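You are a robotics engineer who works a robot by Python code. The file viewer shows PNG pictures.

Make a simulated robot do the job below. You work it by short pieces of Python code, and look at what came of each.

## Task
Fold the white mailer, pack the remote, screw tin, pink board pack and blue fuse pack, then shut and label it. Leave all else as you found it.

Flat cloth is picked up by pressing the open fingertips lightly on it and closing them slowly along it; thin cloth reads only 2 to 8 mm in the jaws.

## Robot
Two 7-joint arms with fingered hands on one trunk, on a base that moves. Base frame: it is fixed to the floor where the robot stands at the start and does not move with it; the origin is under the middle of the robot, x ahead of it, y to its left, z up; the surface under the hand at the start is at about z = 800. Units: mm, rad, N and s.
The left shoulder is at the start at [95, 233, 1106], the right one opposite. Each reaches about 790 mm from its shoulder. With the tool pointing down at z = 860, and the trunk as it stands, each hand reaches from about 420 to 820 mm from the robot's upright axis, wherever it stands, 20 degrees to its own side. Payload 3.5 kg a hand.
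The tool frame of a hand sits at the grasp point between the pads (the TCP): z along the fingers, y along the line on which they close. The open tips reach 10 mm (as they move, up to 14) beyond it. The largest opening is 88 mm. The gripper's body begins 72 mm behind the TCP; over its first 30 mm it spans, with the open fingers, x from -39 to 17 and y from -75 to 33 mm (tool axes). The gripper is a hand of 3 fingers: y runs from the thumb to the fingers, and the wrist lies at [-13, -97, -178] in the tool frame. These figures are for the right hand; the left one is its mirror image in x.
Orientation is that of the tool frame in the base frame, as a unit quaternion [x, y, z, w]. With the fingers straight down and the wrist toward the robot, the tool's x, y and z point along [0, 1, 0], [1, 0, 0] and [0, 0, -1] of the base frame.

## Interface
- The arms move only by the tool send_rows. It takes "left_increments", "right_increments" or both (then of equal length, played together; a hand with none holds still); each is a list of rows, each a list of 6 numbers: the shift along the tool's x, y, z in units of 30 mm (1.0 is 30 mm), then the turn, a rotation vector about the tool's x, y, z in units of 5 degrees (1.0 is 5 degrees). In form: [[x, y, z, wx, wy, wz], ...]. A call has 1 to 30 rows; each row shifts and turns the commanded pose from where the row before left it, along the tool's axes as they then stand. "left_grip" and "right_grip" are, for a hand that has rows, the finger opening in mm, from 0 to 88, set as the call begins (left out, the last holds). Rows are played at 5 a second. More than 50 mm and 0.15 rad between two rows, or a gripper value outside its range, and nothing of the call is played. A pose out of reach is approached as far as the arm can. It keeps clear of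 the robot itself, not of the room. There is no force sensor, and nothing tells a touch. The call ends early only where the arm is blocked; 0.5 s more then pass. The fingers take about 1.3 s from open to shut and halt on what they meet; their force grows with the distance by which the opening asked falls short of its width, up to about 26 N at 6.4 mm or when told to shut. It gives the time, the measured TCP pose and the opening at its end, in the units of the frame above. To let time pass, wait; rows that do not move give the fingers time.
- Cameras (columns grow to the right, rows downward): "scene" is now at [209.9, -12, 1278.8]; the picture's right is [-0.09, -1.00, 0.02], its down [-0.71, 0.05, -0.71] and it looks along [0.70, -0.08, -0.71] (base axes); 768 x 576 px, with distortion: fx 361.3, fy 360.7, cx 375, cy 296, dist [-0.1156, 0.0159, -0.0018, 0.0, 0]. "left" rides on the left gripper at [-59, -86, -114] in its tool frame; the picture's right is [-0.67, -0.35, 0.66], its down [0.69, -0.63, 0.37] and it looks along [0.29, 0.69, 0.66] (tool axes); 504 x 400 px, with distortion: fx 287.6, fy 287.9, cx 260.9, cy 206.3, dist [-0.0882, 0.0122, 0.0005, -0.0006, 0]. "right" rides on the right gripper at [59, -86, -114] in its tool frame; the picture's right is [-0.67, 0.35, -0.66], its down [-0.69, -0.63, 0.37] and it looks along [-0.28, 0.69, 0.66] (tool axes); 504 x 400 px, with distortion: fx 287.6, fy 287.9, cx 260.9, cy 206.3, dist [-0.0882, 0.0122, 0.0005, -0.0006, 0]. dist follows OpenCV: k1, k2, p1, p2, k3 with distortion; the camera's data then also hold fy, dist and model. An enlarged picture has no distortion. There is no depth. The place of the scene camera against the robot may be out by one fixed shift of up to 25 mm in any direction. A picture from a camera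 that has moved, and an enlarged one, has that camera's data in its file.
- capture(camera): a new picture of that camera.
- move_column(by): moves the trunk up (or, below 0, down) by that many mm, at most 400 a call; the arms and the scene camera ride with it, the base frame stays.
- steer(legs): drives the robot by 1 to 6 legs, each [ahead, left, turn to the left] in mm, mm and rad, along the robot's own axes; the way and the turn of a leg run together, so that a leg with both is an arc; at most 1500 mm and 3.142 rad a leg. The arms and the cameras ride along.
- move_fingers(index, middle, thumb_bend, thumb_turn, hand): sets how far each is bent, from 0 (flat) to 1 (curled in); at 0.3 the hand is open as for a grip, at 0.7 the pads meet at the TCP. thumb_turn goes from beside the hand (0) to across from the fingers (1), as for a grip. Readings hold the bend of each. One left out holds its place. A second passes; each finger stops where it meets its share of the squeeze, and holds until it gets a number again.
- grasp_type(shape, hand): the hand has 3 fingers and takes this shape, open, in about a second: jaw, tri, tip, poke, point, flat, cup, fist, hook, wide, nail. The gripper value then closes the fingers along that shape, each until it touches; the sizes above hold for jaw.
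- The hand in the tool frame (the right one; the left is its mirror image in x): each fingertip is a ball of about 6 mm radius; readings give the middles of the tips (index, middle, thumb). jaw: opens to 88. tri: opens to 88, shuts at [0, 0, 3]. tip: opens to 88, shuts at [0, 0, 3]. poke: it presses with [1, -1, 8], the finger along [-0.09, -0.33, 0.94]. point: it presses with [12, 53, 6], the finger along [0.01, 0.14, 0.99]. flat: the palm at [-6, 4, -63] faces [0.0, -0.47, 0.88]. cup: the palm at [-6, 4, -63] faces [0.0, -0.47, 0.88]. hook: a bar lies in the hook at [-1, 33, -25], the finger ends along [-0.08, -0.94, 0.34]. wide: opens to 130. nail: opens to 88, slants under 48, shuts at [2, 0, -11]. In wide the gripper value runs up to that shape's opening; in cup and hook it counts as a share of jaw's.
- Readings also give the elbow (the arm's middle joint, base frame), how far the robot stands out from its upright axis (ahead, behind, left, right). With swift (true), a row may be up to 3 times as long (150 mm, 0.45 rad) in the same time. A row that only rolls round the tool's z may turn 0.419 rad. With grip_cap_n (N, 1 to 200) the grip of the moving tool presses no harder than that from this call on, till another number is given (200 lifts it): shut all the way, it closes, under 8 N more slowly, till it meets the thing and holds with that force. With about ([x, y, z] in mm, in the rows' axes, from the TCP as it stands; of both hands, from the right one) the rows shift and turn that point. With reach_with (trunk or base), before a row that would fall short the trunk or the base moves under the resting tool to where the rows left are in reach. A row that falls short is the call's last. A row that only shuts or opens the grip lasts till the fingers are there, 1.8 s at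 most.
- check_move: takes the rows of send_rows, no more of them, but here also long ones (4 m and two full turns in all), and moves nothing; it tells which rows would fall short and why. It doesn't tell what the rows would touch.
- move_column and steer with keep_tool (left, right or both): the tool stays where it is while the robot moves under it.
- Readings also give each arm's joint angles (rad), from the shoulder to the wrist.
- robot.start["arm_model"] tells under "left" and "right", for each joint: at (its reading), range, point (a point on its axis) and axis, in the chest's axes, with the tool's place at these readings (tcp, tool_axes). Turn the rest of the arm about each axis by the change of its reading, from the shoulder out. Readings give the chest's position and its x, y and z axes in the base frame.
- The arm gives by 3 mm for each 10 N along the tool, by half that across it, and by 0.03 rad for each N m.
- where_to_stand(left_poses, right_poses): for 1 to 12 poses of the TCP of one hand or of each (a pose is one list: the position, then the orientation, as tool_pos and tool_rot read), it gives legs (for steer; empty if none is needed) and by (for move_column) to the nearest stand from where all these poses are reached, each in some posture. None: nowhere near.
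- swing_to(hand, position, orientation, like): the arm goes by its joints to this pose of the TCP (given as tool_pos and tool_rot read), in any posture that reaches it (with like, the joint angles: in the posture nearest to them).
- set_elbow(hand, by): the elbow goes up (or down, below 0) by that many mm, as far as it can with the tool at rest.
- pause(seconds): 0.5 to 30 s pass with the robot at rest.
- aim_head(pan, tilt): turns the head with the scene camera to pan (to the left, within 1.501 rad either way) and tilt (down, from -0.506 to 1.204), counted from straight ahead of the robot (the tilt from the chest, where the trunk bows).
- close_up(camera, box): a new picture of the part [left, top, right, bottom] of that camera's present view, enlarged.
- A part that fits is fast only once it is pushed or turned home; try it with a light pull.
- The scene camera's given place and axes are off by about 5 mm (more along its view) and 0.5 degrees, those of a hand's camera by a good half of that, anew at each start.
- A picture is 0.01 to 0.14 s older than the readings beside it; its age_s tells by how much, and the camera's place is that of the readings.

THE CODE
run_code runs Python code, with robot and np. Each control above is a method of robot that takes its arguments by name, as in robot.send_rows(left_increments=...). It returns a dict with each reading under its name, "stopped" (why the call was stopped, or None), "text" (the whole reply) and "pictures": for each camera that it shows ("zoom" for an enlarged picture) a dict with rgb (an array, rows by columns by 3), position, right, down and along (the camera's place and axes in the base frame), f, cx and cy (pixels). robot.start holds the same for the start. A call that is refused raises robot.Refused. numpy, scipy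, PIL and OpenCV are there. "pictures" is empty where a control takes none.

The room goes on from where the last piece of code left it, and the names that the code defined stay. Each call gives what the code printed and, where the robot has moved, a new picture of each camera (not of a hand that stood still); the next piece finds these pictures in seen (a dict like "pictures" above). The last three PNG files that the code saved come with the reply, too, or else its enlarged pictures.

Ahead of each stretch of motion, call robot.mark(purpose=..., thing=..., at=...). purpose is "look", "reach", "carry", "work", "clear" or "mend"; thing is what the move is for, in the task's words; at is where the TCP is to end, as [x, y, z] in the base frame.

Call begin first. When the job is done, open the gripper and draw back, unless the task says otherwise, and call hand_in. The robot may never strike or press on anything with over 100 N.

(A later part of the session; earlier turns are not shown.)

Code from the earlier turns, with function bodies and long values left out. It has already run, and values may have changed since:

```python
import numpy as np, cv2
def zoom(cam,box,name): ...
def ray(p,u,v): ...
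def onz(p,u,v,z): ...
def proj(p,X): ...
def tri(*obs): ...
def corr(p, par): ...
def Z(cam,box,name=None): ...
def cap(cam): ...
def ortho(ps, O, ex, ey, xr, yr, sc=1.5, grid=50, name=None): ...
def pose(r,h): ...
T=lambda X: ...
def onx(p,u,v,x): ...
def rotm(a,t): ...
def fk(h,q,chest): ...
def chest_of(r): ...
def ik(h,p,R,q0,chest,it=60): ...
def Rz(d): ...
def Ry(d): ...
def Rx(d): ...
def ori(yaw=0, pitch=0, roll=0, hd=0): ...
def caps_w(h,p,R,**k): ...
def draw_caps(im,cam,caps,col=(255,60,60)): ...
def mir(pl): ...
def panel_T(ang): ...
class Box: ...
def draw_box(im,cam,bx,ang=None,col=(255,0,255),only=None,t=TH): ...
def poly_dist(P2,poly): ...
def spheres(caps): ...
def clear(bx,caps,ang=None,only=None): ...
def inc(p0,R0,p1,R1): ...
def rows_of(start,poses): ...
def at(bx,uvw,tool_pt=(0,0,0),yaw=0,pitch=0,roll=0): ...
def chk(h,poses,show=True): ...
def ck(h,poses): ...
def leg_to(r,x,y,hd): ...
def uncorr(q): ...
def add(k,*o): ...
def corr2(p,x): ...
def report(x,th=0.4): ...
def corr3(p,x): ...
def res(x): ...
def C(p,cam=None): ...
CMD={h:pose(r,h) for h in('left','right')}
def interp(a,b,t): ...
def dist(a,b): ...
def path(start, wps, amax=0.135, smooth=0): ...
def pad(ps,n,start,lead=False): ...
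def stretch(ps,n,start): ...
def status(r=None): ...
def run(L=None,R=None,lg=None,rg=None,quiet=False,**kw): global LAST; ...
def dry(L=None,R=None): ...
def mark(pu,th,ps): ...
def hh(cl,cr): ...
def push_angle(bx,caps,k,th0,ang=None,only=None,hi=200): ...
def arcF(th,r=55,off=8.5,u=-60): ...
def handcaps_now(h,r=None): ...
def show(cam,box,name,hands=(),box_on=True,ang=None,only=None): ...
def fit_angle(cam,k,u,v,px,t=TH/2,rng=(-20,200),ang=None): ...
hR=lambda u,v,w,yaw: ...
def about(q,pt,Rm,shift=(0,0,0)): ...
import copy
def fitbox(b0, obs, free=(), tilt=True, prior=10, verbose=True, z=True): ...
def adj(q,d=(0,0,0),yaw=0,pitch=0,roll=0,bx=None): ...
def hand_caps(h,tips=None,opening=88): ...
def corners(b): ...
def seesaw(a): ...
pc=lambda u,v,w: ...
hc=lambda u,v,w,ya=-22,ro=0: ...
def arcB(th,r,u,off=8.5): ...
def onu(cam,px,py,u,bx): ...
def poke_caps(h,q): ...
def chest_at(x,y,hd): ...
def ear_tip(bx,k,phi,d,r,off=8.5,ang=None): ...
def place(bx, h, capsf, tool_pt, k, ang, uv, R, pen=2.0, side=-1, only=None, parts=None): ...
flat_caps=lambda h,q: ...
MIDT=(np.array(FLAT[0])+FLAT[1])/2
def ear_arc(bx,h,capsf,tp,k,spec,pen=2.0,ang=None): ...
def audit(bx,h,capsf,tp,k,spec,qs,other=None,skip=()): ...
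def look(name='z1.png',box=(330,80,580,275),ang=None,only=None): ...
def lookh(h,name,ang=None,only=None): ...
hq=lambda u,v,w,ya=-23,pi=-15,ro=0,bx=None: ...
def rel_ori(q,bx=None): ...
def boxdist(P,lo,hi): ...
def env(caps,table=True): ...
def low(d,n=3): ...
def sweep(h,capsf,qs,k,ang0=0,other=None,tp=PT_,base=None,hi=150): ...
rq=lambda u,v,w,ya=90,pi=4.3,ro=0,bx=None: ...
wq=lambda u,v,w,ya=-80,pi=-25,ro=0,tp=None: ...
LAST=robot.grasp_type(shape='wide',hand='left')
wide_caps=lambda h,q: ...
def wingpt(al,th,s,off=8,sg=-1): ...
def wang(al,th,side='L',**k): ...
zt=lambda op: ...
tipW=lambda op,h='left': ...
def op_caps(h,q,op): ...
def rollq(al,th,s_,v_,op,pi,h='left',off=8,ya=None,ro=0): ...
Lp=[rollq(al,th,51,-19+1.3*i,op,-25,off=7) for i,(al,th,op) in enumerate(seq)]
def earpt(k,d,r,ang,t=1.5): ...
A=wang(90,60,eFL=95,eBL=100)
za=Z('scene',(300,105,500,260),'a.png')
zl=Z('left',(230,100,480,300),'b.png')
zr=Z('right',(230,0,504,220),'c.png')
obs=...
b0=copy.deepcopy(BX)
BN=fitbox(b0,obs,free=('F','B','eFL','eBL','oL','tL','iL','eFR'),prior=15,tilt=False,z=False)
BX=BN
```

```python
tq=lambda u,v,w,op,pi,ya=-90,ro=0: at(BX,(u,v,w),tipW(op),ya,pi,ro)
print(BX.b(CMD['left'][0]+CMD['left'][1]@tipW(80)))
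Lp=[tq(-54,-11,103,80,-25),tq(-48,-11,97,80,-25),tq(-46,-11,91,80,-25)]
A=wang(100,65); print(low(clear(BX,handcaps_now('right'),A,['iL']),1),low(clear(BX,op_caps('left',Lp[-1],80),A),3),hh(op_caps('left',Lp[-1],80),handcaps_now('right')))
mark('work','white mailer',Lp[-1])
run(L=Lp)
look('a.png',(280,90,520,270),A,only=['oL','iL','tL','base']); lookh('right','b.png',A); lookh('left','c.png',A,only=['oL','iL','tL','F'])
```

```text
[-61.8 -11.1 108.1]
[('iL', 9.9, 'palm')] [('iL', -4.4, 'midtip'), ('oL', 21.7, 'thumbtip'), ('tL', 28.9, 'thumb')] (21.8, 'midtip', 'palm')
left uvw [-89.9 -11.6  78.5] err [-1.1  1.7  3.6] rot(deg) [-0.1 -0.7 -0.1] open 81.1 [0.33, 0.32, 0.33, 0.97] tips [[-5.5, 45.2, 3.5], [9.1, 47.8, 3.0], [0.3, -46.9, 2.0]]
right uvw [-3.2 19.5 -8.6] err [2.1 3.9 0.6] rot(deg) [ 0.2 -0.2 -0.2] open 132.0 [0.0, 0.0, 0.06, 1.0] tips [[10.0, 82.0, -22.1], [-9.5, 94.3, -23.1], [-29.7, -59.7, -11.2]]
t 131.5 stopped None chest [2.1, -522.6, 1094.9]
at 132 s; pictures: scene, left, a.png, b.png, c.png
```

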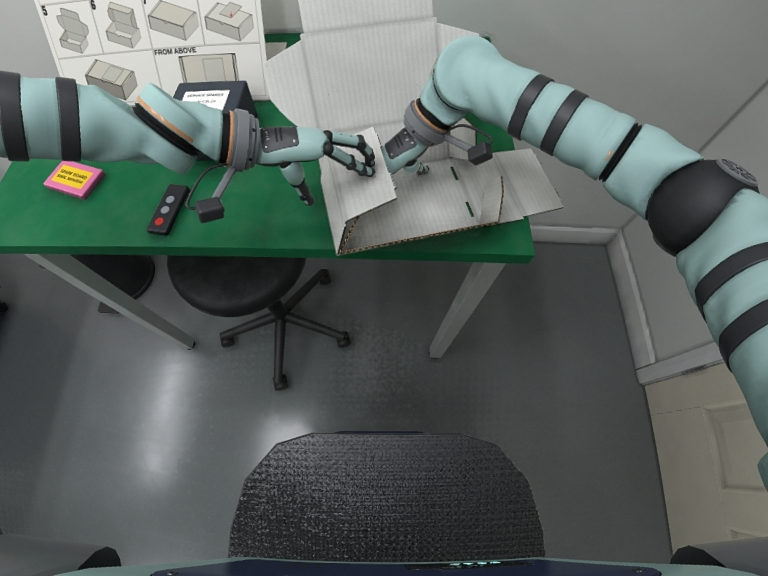

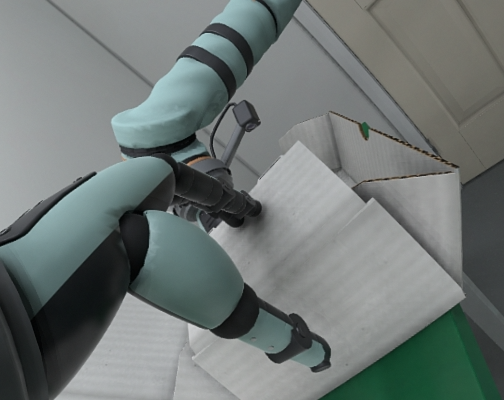

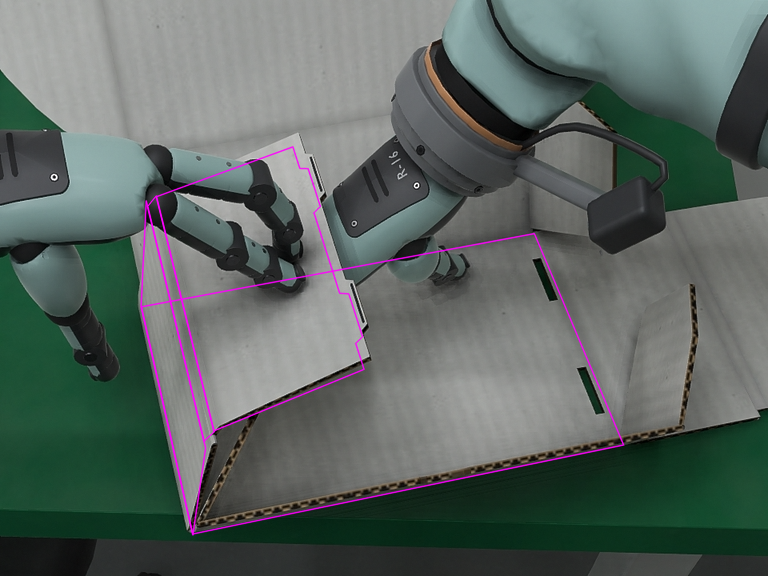

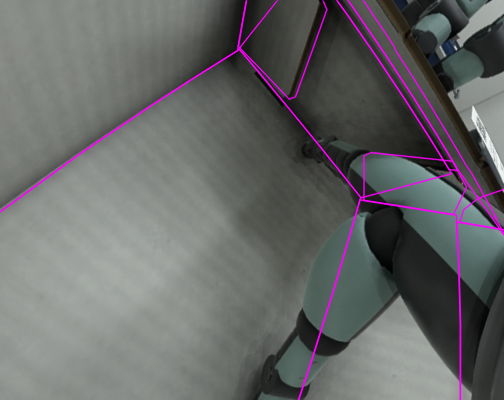

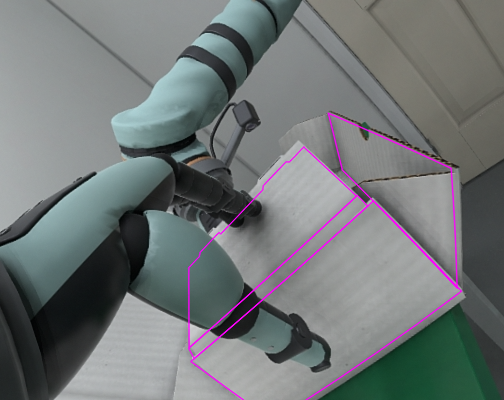

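```python
BX.ang.update(oL=103,tL=30,iL=29,eBL=115,eFL=125,B=53,F=61,eBR=70,eFR=68)
FT_R=np.array([[9.8,80.9,-20.6],[-9.2,89,-15.8],[2.3,-66.2,-5.8]])
def fcaps(q,thumb=None):
    T_=FT_R.copy()
    if thumb is not None: T_[2]=thumb
    return caps_w('right',*q,tips=T_)
MPT=FT_R[1]+(np.array([-14,33,-58])-FT_R[1])/np.linalg.norm(np.array([-14,33,-58])-FT_R[1])*20   # on the middle finger, 20 mm from its tip
def onear(k,ang,d,r,ya,pi,ro=0,gap=0,lean=0):
    P=earpt(k,d,r,ang); z=40.
    while True:
        q=at(BX,P+[0,0,z],MPT,ya,pi,ro); c=min(clear(BX,fcaps(q),ang,[k]).values())
        if c[0]<0.1: break
        z-=max(0.1,c[0]*0.8)
    return at(BX,P+[0,0,z+gap],MPT,ya,pi,ro),c[1],z
for B_ in (53,60,70,80,88):
    A={**BX.ang,'B':B_}; q,part,z=onear('eBR',A,44,61.5,76,-14); cl_=clear(BX,fcaps(q),A); cl_.pop('eBR')
    print(B_,BX.b(q[0]+q[1]@MPT),part,round(z,1),low(cl_,3),ck('right',[q])[:40])
qE0,_,_=onear('eBR',BX.ang,44,61.5,76,-14,gap=9)
print(BX.b(CMD['right'][0]+CMD['right'][1]@MIDT))
Rk=[rq(-66,15,15,90,11),rq(-36,16,30,89,22),rq(15,28,70,86,16),rq(70,58,96,79,-6),qE0]
Rp=path(CMD['right'],[(Rk[0],14),(Rk[1],22),(Rk[2],30),(Rk[3],32),(Rk[4],14)],smooth=1)
for q in Rp: print(BX.b(q[0]+q[1]@MIDT),low(clear(BX,fcaps(q)),2),low(clear(BX,fcaps(q,[-29.7,-59.7,-11.2])),1),hh(fcaps(q),handcaps_now('left'))[0])
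print(ck('right',Rp))
```

```text
53 [120.   74.   83.9] mid 8.4 [('iR', 19.3, 'thumbtip'), ('dR', 28.4, 'midtip'), ('B', 31.2, 'midtip')] every row is in reach
60 [120.   64.9  83.9] mid 8.4 [('iR', 19.3, 'thumbtip'), ('dR', 28.2, 'midtip'), ('B', 31.0, 'midtip')] every row is in reach
70 [120.   52.2  82.3] mid 8.9 [('iR', 17.7, 'thumbtip'), ('dR', 27.7, 'mid'), ('B', 30.8, 'midtip')] every row is in reach
80 [120.   40.   78.8] mid 9.6 [('iR', 14.3, 'thumbtip'), ('dR', 26.5, 'mid'), ('B', 30.6, 'midtip')] every row is in reach
88 [120.   30.8  74.5] mid 10.1 [('iR', 10.0, 'thumbtip'), ('dR', 24.8, 'mid'), ('B', 30.3, 'midtip')] every row is in reach
[-90.9  13.4   2.5]
[-80.8  14.1   7.6] [('base', -4.7, 'midtip'), ('iL', 7.4, 'palm')] [('base', -4.7, 'midtip')] 21.3
[-70.1  14.7  13.1] [('base', 0.6, 'midtip'), ('iL', 5.0, 'palm')] [('base', 0.6, 'midtip')] 21.2
[-57.3  15.3  19.5] [('iL', 3.7, 'palm'), ('base', 6.7, 'midtip')] [('iL', 3.7, 'palm')] 23.8
[-40.9  16.6  28.8] [('iL', 10.6, 'idx'), ('base', 15.7, 'midtip')] [('iL', 10.6, 'idx')] 23.6
[-20.   20.1  43.1] [('iL', 13.4, 'idx'), ('eBR', 25.1, 'thumbtip')] [('eBR', 3.7, 'thumbtip')] 30.6
[ 2.9 26.1 60.1] [('iL', 28.5, 'idx'), ('eBR', 36.1, 'thumb')] [('eBR', 17.1, 'thumbtip')] 48.9
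[23.6 34.4 73.9] [('iL', 40.8, 'midtip'), ('eBR', 48.5, 'thumb')] [('eBR', 36.7, 'thumb')] 65.9
[42.3 44.1 83.9] [('eBR', 50.8, 'mid'), ('B', 52.3, 'midtip')] [('eBR', 50.8, 'mid')] 84.8
[60.5 53.  90.7] [('eBR', 38.4, 'mid'), ('B', 49.5, 'midtip')] [('eBR', 38.4, 'mid')] 104.6
[76.8 59.2 92.6] [('eBR', 27.9, 'mid'), ('lid', 45.8, 'midtip')] [('eBR', 27.9, 'mid')] 121.8
[90.8 63.1 90.1] [('eBR', 18.2, 'mid'), ('iR', 40.0, 'thumbtip')] [('eBR', 18.2, 'mid')] 136.2
[104.2  66.1  86.2] [('eBR', 8.3, 'mid'), ('iR', 28.3, 'thumbtip')] [('eBR', 8.3, 'mid')] 149.9
every row is in reach
at 132 s; pictures: scene
```

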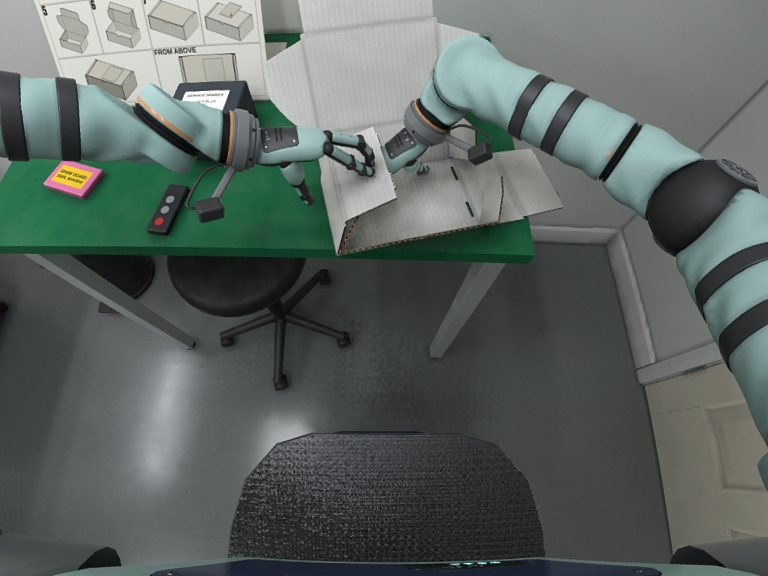

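```python
qE0,_,_=onear('eBR',BX.ang,44,61.5,76,-11,gap=9)
R0_=rq(-88,14,12,90,4.3)
Rk=[rq(-60,15,18,90,8),rq(-34,15,30,89,21),rq(15,27,70,86,17),rq(70,58,96,79,-4),qE0]
Rp=[R0_]+path(R0_,[(Rk[0],16),(Rk[1],22),(Rk[2],30),(Rk[3],32),(Rk[4],14)],smooth=1)
for q in Rp[:7]: print(BX.b(q[0]+q[1]@MIDT),low(clear(BX,fcaps(q)),2),low(clear(BX,fcaps(q,[-29.7,-59.7,-11.2])),1))
mark('reach','white mailer',Rp[-1])
run(R=Rp)
look('a.png',(280,30,600,270)); lookh('right','b.png'); lookh('left','c.png',only=['oL','iL','tL','F'])
```

```text
[-88.  14.  12.] [('base', -0.1, 'midtip'), ('eBL', 4.3, 'mid')] [('base', -0.1, 'midtip')]
[-74.4  14.5  14.9] [('base', 2.7, 'midtip'), ('iL', 7.3, 'palm')] [('base', 2.7, 'midtip')]
[-61.1  14.9  18.6] [('base', 6.2, 'midtip'), ('iL', 8.9, 'palm')] [('base', 6.2, 'midtip')]
[-48.   15.   23.8] [('base', 11.0, 'midtip'), ('iL', 11.6, 'palm')] [('base', 11.0, 'midtip')]
[-32.   16.4  33. ] [('iL', 13.0, 'idx'), ('base', 19.9, 'midtip')] [('eBR', 11.7, 'thumbtip')]
[-11.5  20.5  48.4] [('iL', 18.1, 'idx'), ('eBR', 29.5, 'thumbtip')] [('eBR', 5.8, 'thumbtip')]
[ 9.9 27.1 64.9] [('iL', 33.2, 'idx'), ('eBR', 41.8, 'thumb')] [('eBR', 25.0, 'thumbtip')]
left uvw [-87.8 -10.6  76.3] err [0.9 2.7 1.4] rot(deg) [-0.1 -0.2 -0.1] open 80.6 [0.33, 0.34, 0.33, 0.97] tips [[-4.2, 46.5, 3.4], [8.8, 44.7, 2.2], [0.3, -46.9, 2.0]]
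right uvw [181.   49.2  53.6] err [-1.   1.5  1.7] rot(deg) [-0.  -0.1 -0.5] open 131.5 [0.0, 0.0, 0.06, 1.0] tips [[10.3, 80.5, -20.6], [-9.2, 89.2, -15.7], [-29.8, -60.6, -12.7]]
t 135.0 stopped None chest [3.8, -522.1, 1093.7]
at 135 s; pictures: scene, right, a.png, b.png, c.png
```

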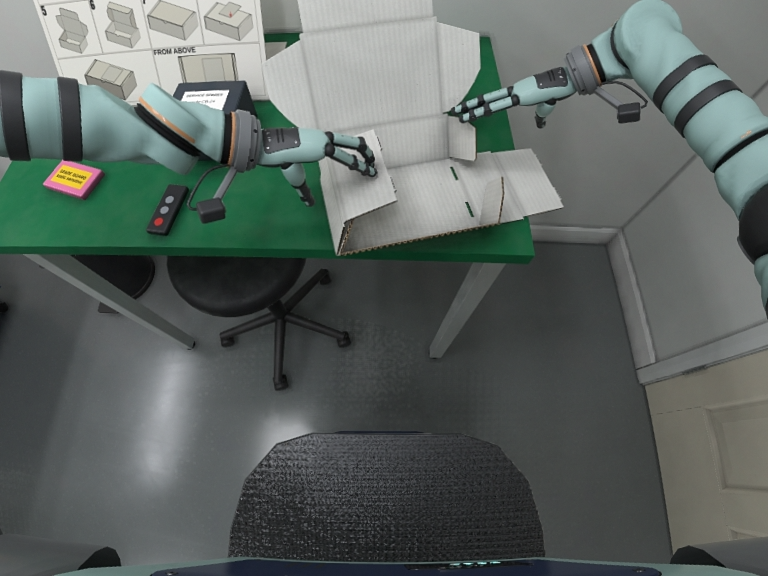

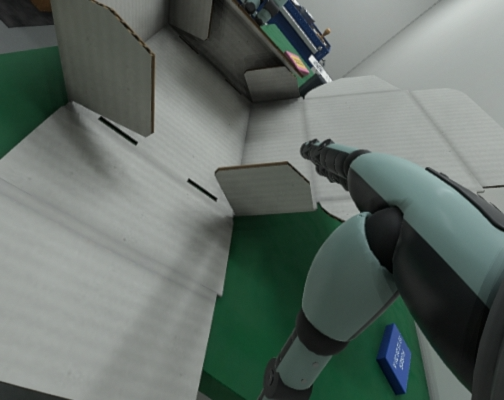

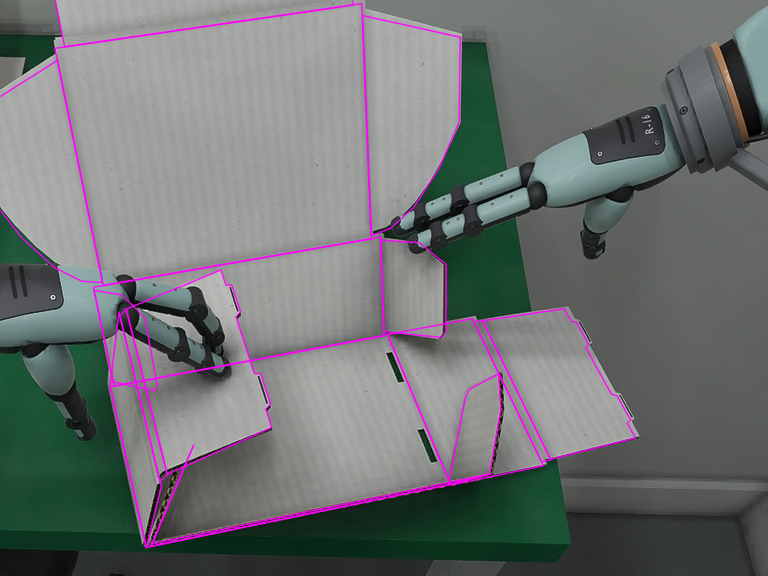

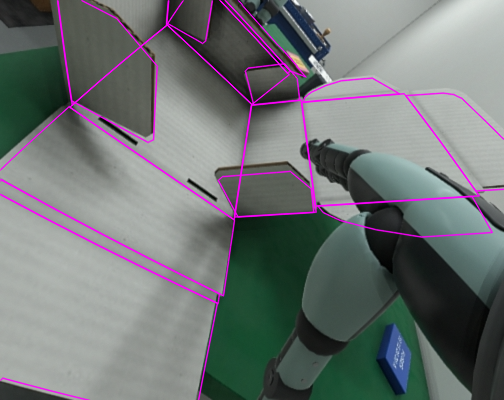

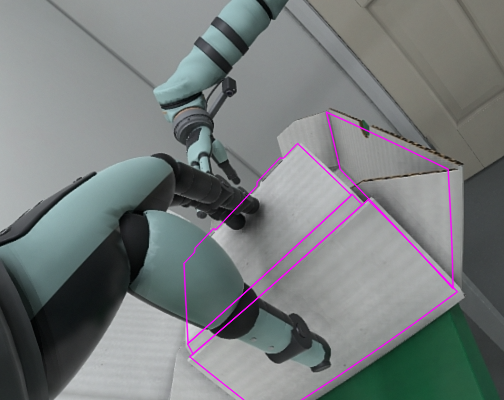

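```python
za=show('scene',(425,90,525,165),'a.png',hands=('right',),only=['eBR']); zr=show('right',(200,115,370,250),'b.png',hands=('right',),only=['eBR'])
p_,R_=pose(LAST,'right'); print([BX.b(p_+R_@t) for t in LAST['right_fingertips']])
```

```text
[array([105.6,  58.1,  89.1]), array([101.3,  79.3,  85.9]), array([248.4,  62.6,  54.6])]
at 135 s; pictures: a.png, b.png
```

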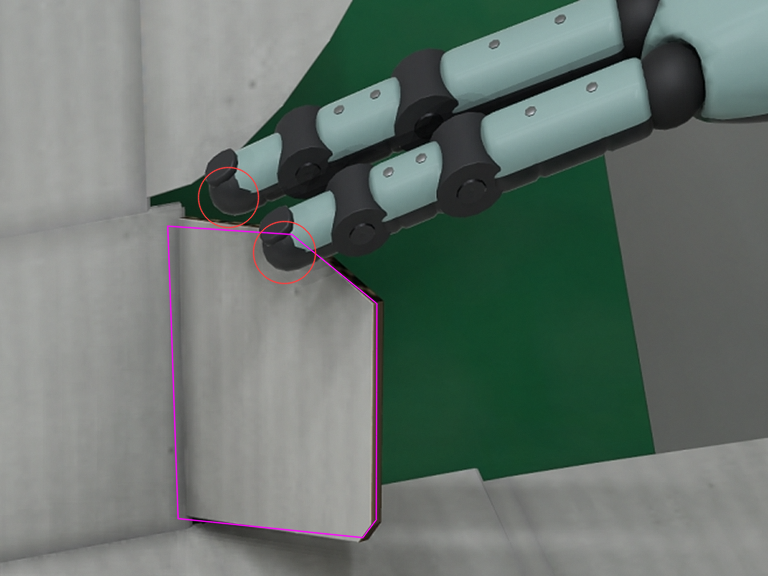

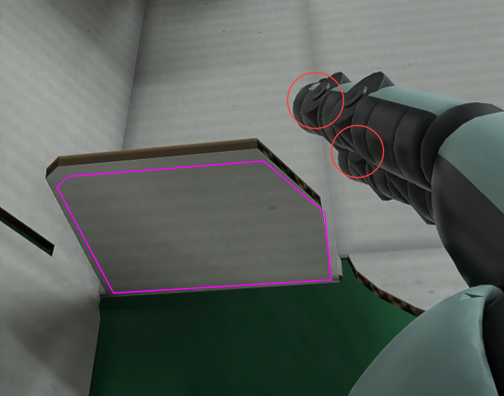

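```python
qs=[onear('eBR',{**BX.ang,'B':B_},44,61.5,76,-11,gap=g)[0] for B_,g in ((53,-2),(54,-6.5),(62,-6.5),(70,-6.5),(78,-6),(85,-5.5))]
qs=[adj(q,(-1,-1.5,0)) for q in qs]
Rp=path(CMD['right'],[(qs[0],9),(qs[1],5)]+[(q,8) for q in qs[2:]])
print([BX.b(q[0]+q[1]@MPT) for q in Rp],low(clear(BX,fcaps(Rp[-1]),{**BX.ang,'B':86}),3))
mark('work','white mailer',Rp[-1])
run(R=Rp)
A={**BX.ang,'B':86}
look('a.png',(280,30,600,270),A); lookh('right','b.png',A)
```

```text
[array([119.3,  72.9,  85.3]), array([119. ,  71.8,  79.6]), array([119. ,  67.3,  77.6]), array([119. ,  60.2,  77.5]), array([119. ,  53.2,  76.5]), array([119. ,  46.2,  75.2]), array([119. ,  39.4,  73.6]), array([119. ,  32.7,  71.2])] [('eBR', -3.0, 'mid'), ('iR', 13.6, 'thumbtip'), ('dR', 26.9, 'mid')]
left uvw [-87.8 -10.8  76. ] err [0.9 2.5 1.1] rot(deg) [-0.1 -0.2 -0.1] open 80.5 [0.33, 0.34, 0.33, 0.97] tips [[-4.2, 46.5, 3.4], [9.1, 45.5, 3.4], [0.3, -46.9, 2.0]]
right uvw [181.2   8.2  30.9] err [0.3 1.9 0.9] rot(deg) [ 0.1 -0.5 -0.6] open 131.5 [0.0, 0.01, 0.06, 1.0] tips [[10.3, 80.5, -20.6], [-9.2, 89.2, -15.7], [-29.8, -60.6, -12.7]]
t 136.9 stopped None chest [3.9, -522.9, 1095.9]
at 137 s; pictures: scene, right, a.png, b.png
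```

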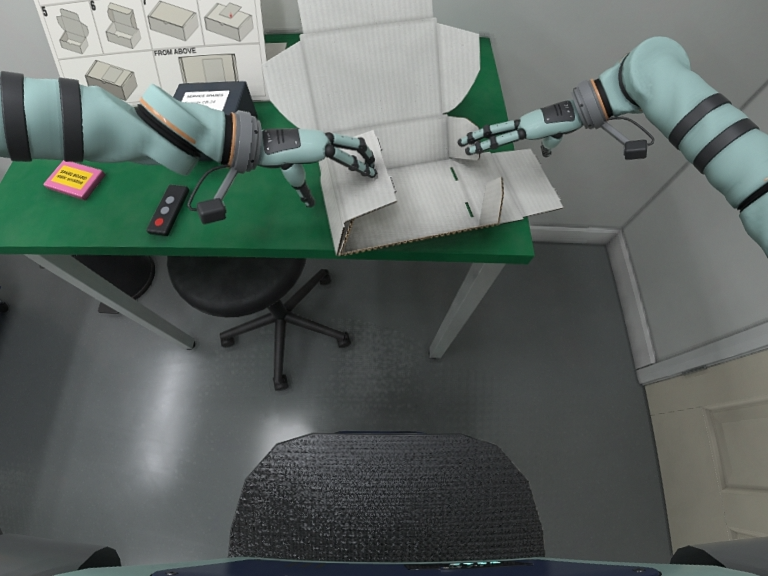

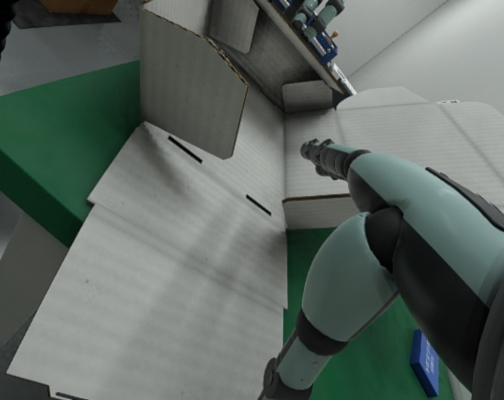

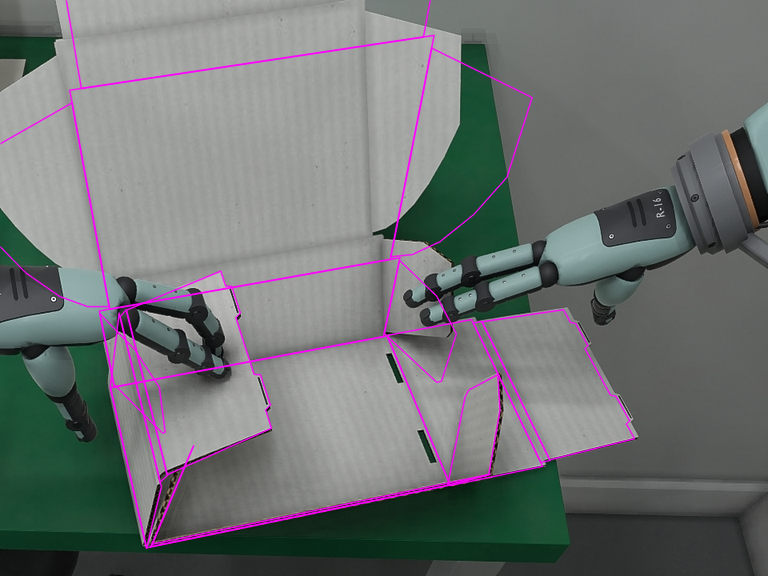

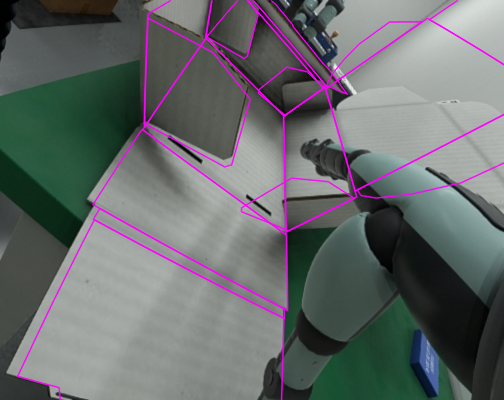

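```python
BX.ang['eBR']=68
mq=lambda u,v,w,ya=76,pi=-9,ro=0: at(BX,(u,v,w),MPT,ya,pi,ro)
Rp=path(CMD['right'],[(mq(119,40,86),13),(mq(119,68,88),14),(mq(119,69,71),7)],smooth=0)
print(len(Rp),low(clear(BX,fcaps(mq(119,33,62)),{**BX.ang,'B':86}),3))
mark('mend','white mailer',Rp[-1])
run(R=Rp)
show('scene',(425,90,525,165),'a.png',hands=('right',),only=['eBR']); show('right',(200,115,370,250),'b.png',hands=('right',),only=['eBR'])
```

```text
6 [('eBR', -7.0, 'mid'), ('iR', 9.0, 'thumbtip'), ('B', 29.5, 'midtip')]
left uvw [-90.3 -11.8  75.7] err [-1.6  1.5  0.8] rot(deg) [-0.2 -0.2 -0.2] open 80.9 [0.33, 0.34, 0.33, 0.97] tips [[-4.2, 46.5, 3.4], [9.4, 45.8, 4.3], [0.3, -46.9, 2.0]]
right uvw [183.6  42.1  32.3] err [ 1.4 -0.2  0.2] rot(deg) [-0.1 -0.2 -0.6] open 131.5 [0.0, 0.01, 0.06, 1.0] tips [[10.3, 80.5, -20.6], [-8.7, 89.0, -16.6], [-29.8, -60.6, -12.7]]
t 139.0 stopped None chest [4.1, -522.6, 1095.9]
at 139 s; pictures: scene, right, a.png, b.png
```

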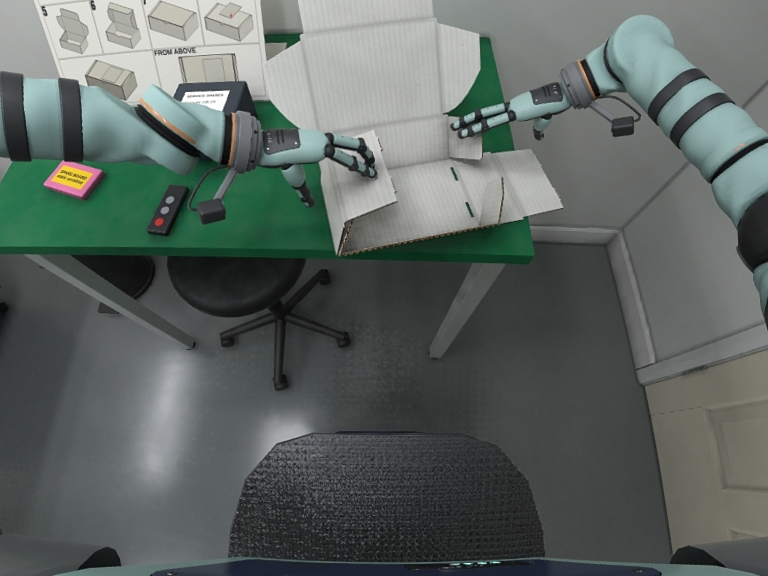

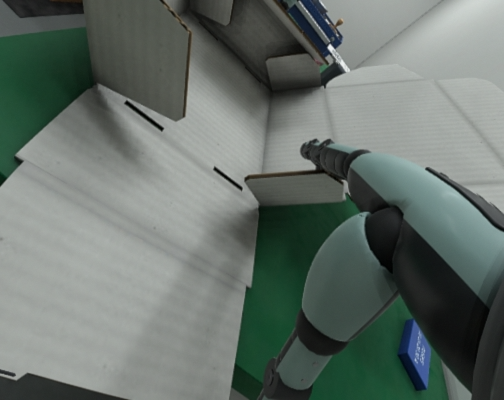

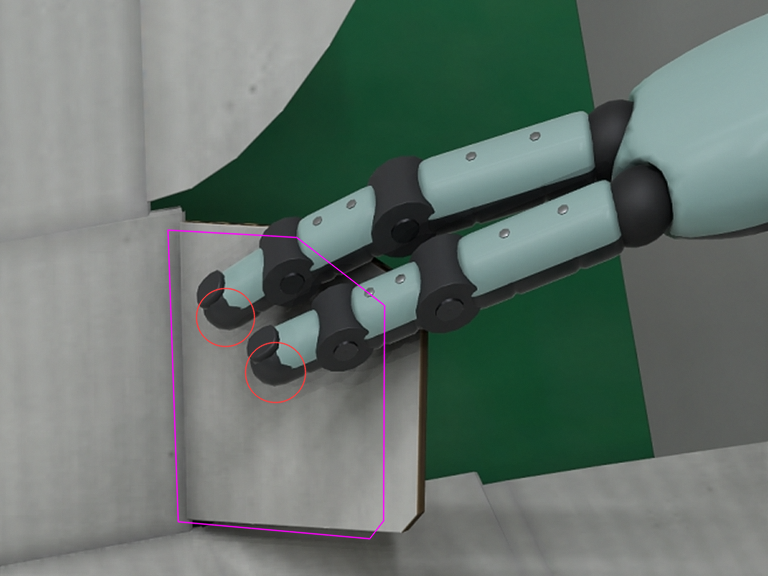

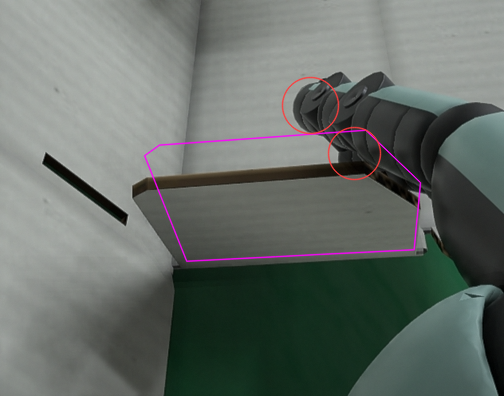

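```python
A90={**BX.ang,'eBR':88}; Ar={**BX.ang,'eBR':62}
Pp=earpt('eBR',46,25,A90); print(Pp,earpt('eBR',46,25,Ar))
def crease_rot(q,dB,v0=70):
    return about(q,BX.w(0,v0,1.5),rotm(BX.R[:,0],np.radians(dB)))
qP=at(BX,Pp,(0,0,2),80,-16,0); qP=about(qP,qP[0],rotm(BX.R[:,0],np.radians(-6)))
qO=adj(qP,(15,3,-1))
c=op_caps('right',qO,46); print('open',low(clear(BX,c,Ar),4),ck('right',[qO,qP]))
for dB in (0,15,33):
    q=crease_rot(qP,dB); c=op_caps('right',q,3); cl_=clear(BX,c,{**A90,'B':53+dB}); cl_.pop('eBR'); print(dB,BX.b(q[0]),low(cl_,4),ck('right',[q])[:60])
Rp=path(CMD['right'],[(adj(interp(CMD['right'],qO,0.45),(0,0,12)),16),(qO,14)],smooth=1)
for i,q in enumerate(Rp):
    op=max(46,140-14*(i+1)); print(op,BX.b(q[0]),low(clear(BX,op_caps('right',q,op),Ar),2))
```

```text
[106.6  48.3  49.1] [126.6  52.6  45.9]
open [('eBR', 10.3, 'thumbtip'), ('B', 25.0, 'midtip'), ('oR', 28.7, 'thumbtip'), ('lid', 35.6, 'mid')] every row is in reach
0 [107.1  48.2  51.1] [('B', 29.4, 'midtip'), ('oR', 37.8, 'thumbtip'), ('base', 38.1, 'thumbtip'), ('dR', 41.0, 'mid')] every row is in reach
15 [107.1  36.2  43.7] [('B', 29.4, 'midtip'), ('oR', 30.2, 'thumbtip'), ('base', 30.6, 'thumbtip'), ('dR', 41.0, 'mid')] every row is in reach
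33 [107.1  24.8  31.2] [('oR', 17.7, 'thumbtip'), ('base', 18.3, 'thumbtip'), ('eFR', 19.4, 'thenar'), ('B', 29.4, 'midtip')] every row is in reach
126 [170.7  44.   40.6] [('eBR', 2.2, 'mid'), ('B', 29.9, 'midtip')]
112 [159.1  45.8  47.7] [('eBR', 9.0, 'mid'), ('B', 30.5, 'midtip')]
98 [147.   47.6  50.8] [('eBR', 15.1, 'mid'), ('B', 29.6, 'midtip')]
84 [134.6  49.4  50.9] [('eBR', 21.0, 'mid'), ('B', 27.6, 'midtip')]
70 [122.1  51.2  50.1] [('eBR', 19.8, 'thumb'), ('B', 25.7, 'midtip')]
at 139 s; pictures: scene
```

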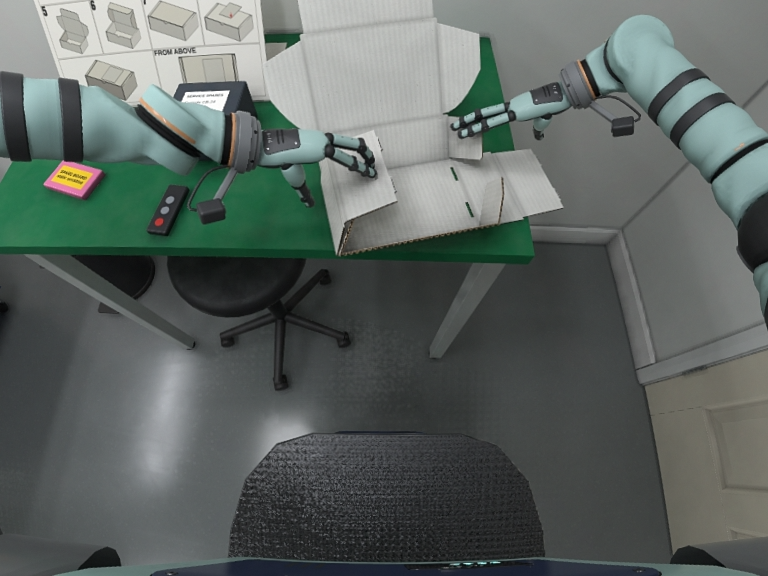

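```python
mark('mend','white mailer',qO)
run(R=Rp+[Rp[-1]]*2,rg=46); print(LAST['right_shape'])
show('scene',(400,70,560,190),'a.png',hands=('right',),only=['eBR'],ang=Ar); show('right',(130,100,430,338),'b.png',hands=('right',),only=['eBR'],ang=Ar)
```

```text
left uvw [-90.3 -11.8  75.5] err [-1.6  1.5  0.6] rot(deg) [-0.1 -0.1 -0.2] open 80.5 [0.33, 0.34, 0.33, 0.97] tips [[-4.2, 46.5, 3.4], [9.0, 46.1, 3.2], [0.3, -46.9, 2.0]]
right uvw [123.8  51.3  49.6] err [ 1.6  0.1 -0.5] rot(deg) [ 0.2 -0.2 -0.3] open 37.8 [0.58, 0.46, 0.57, 1.0] tips [[5.3, 20.6, 1.6], [-9.5, 31.9, 3.5], [0.3, -15.2, 1.1]]
t 140.9 stopped None chest [4.3, -522.4, 1095.9]
jaw
at 141 s; pictures: scene, right, a.png, b.png
```

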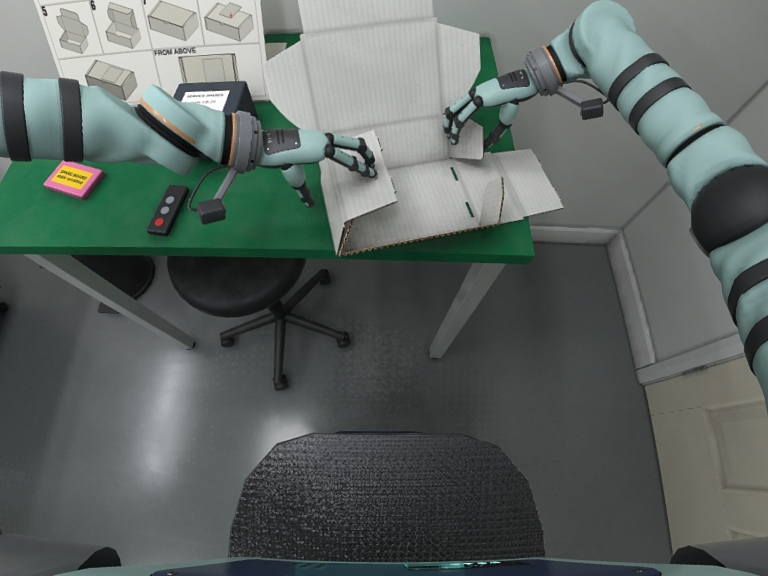

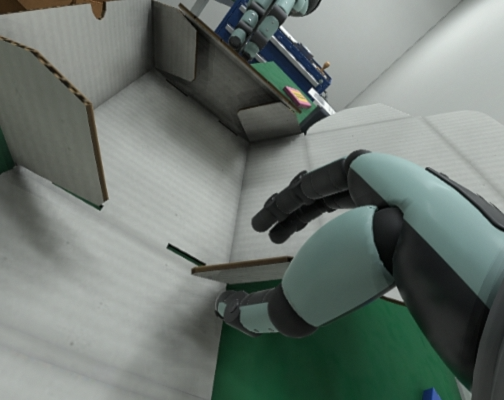

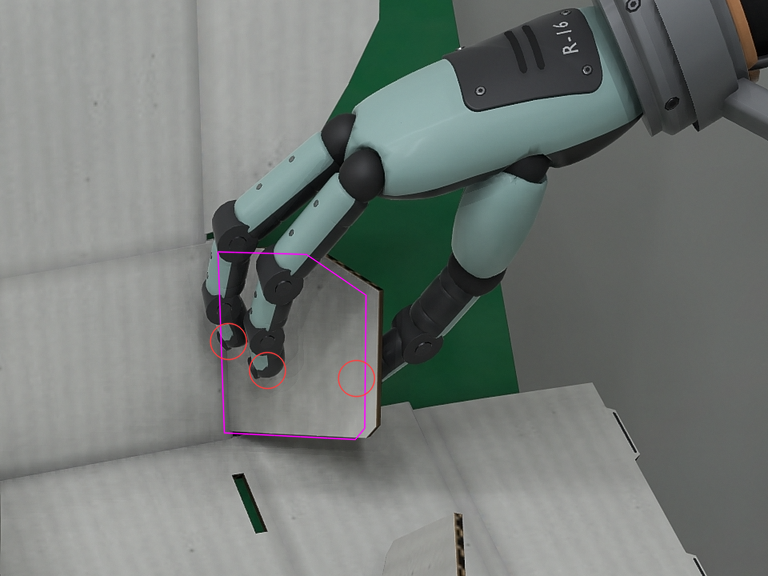

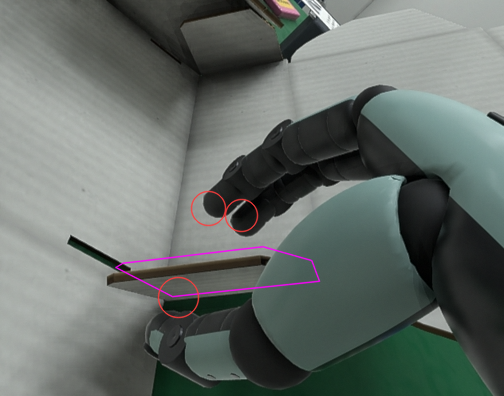

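```python
Rp=path(CMD['right'],[(qP,4)])
mark('work','white mailer',qP)
run(R=Rp+[Rp[-1]]*2,rg=0)
show('scene',(300,70,560,265),'a.png',hands=('right',),ang=A90,only=['eBR','base']); show('right',(130,100,430,338),'b.png',hands=('right',),only=['eBR'],ang=A90)
```

```text
left uvw [-90.3 -11.7  75.5] err [-1.6  1.6  0.6] rot(deg) [-0.1 -0.1 -0.2] open 80.4 [0.33, 0.34, 0.33, 0.97] tips [[-4.2, 46.5, 3.4], [9.0, 46.1, 3.2], [0.3, -46.9, 2.0]]
right uvw [108.1  50.2  51.5] err [1.  2.  0.4] rot(deg) [ 0.2 -0.4 -0.3] open 6.3 [0.68, 0.67, 0.64, 1.0] tips [[4.1, 5.3, 3.9], [-9.3, 8.9, 3.2], [-0.4, -12.9, 3.8]]
t 142.7 stopped None chest [4.3, -522.5, 1095.9]
at 143 s; pictures: scene, right, a.png, b.png
```

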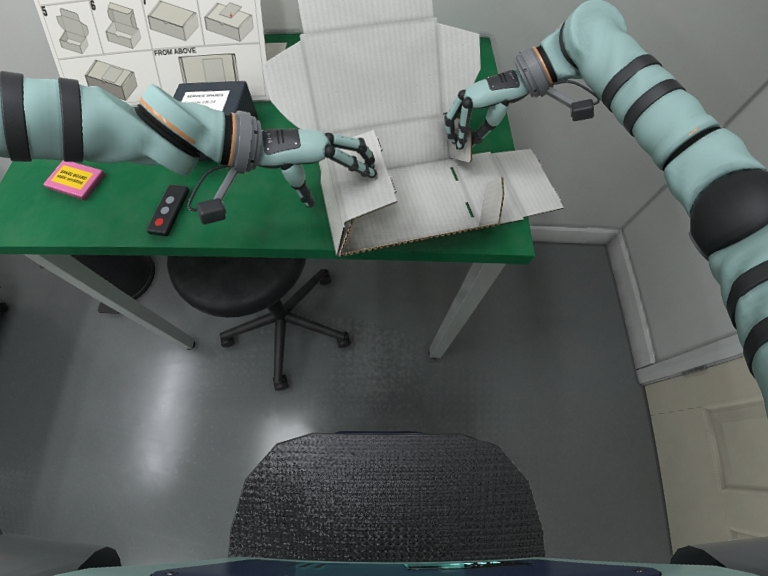

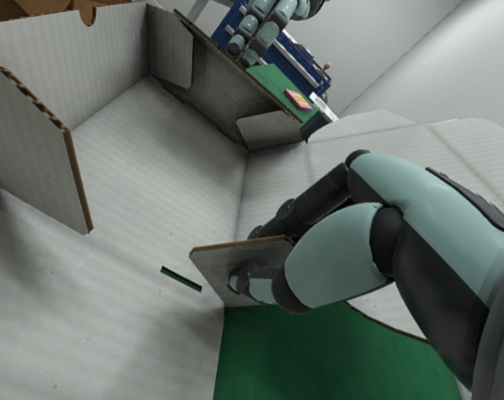

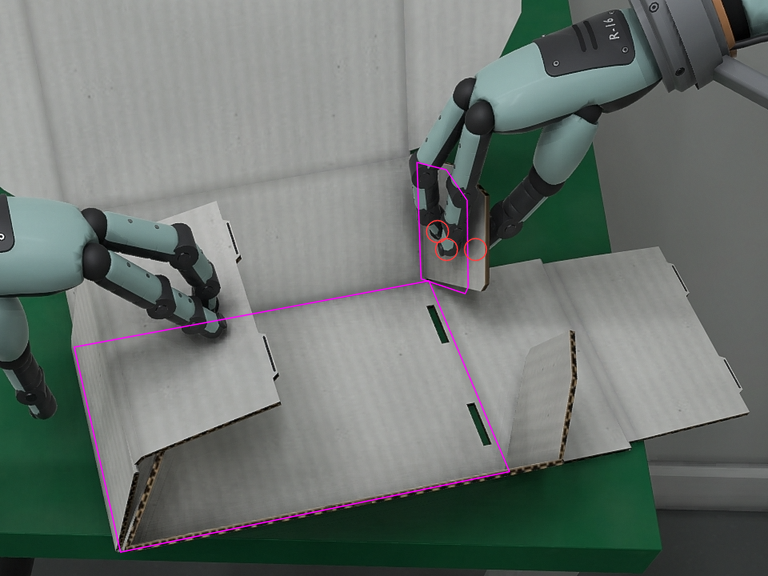

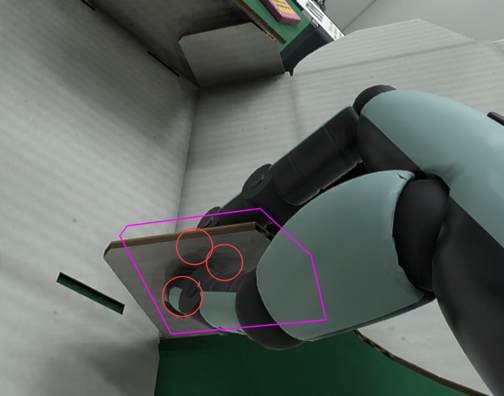

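```python
q0=CMD['right']
Rp=[q0]+[crease_rot(q0,dB,v0=72) for dB in (4,10,16,22,28,33)]
mark('work','white mailer',Rp[-1])
run(R=Rp)
A={**BX.ang,'B':86,'eBR':80}
look('a.png',(280,30,600,270),A); lookh('right','b.png',A); lookh('left','c.png',A,only=['oL','iL','F','B'])
```

```text
left uvw [-91.  -11.9  76.8] err [-2.3  1.4  1.9] rot(deg) [-0.1 -0.3 -0.1] open 80.5 [0.33, 0.34, 0.33, 0.97] tips [[-4.2, 46.5, 3.4], [9.5, 44.5, 3.5], [0.3, -46.9, 2.0]]
right uvw [108.4  27.9  36.7] err [1.3 2.8 6.6] rot(deg) [ 0.5 -0.5 -0.8] open 0.1 [0.71, 0.71, 0.67, 1.0] tips [[5.1, 0.7, 2.9], [-6.4, 3.9, 3.3], [-1.1, -7.2, 0.4]]
t 144.8 stopped None chest [3.1, -521.4, 1095.2]
at 145 s; pictures: scene, right, a.png, b.png, c.png
```

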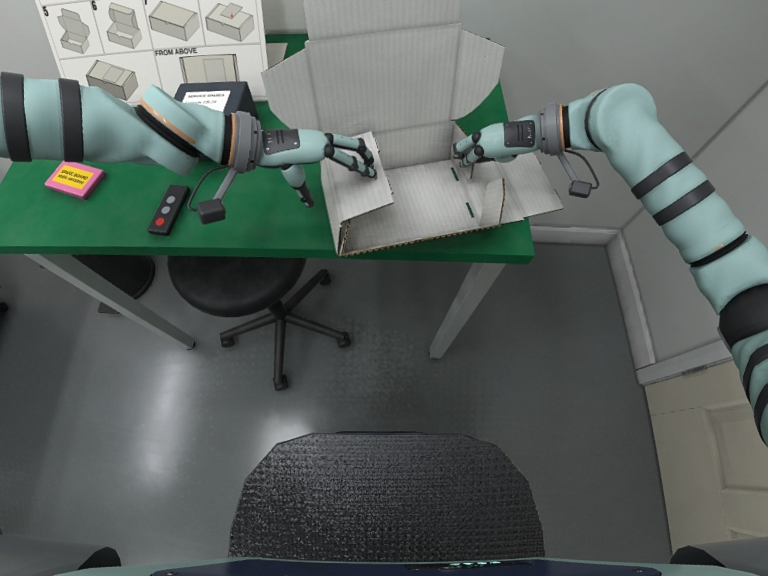

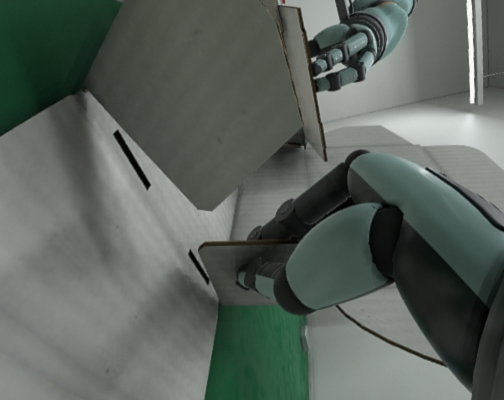

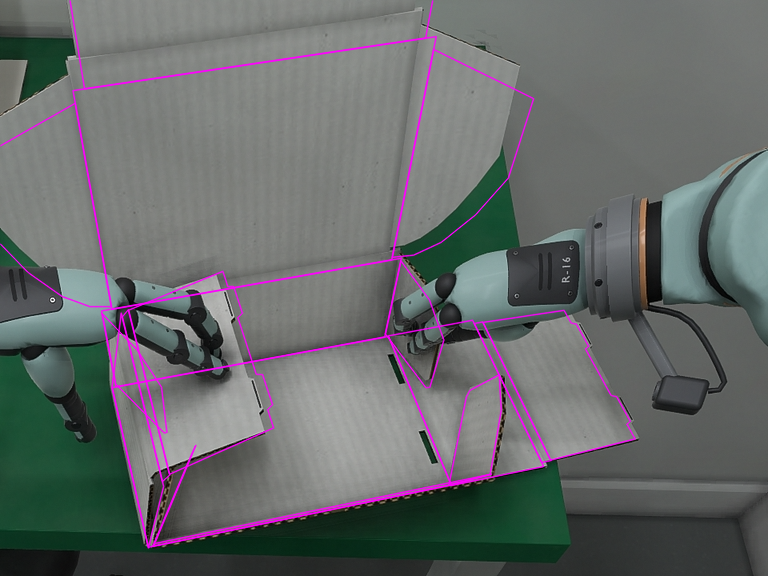

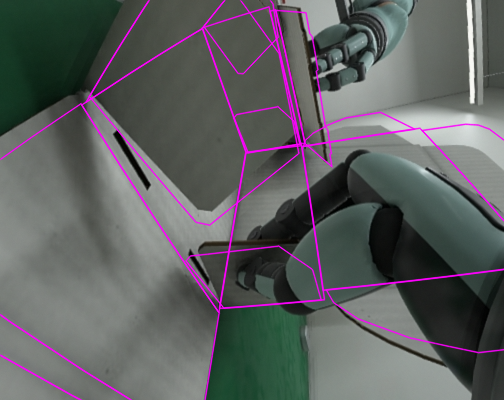

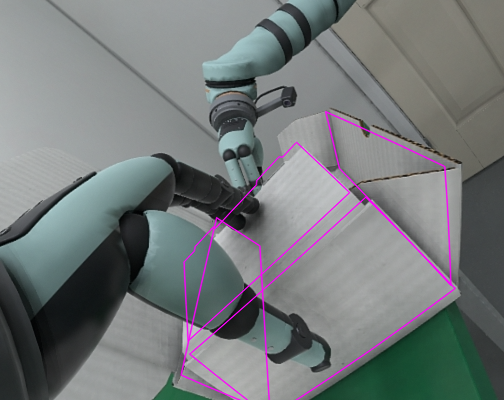

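```python
za=Z('scene',(300,110,530,270),'a.png'); zb=Z('scene',(270,0,520,180),'b.png'); zl=Z('left',(230,95,480,305),'c.png')
```

```text
at 145 s; pictures: a.png, b.png, c.png
```

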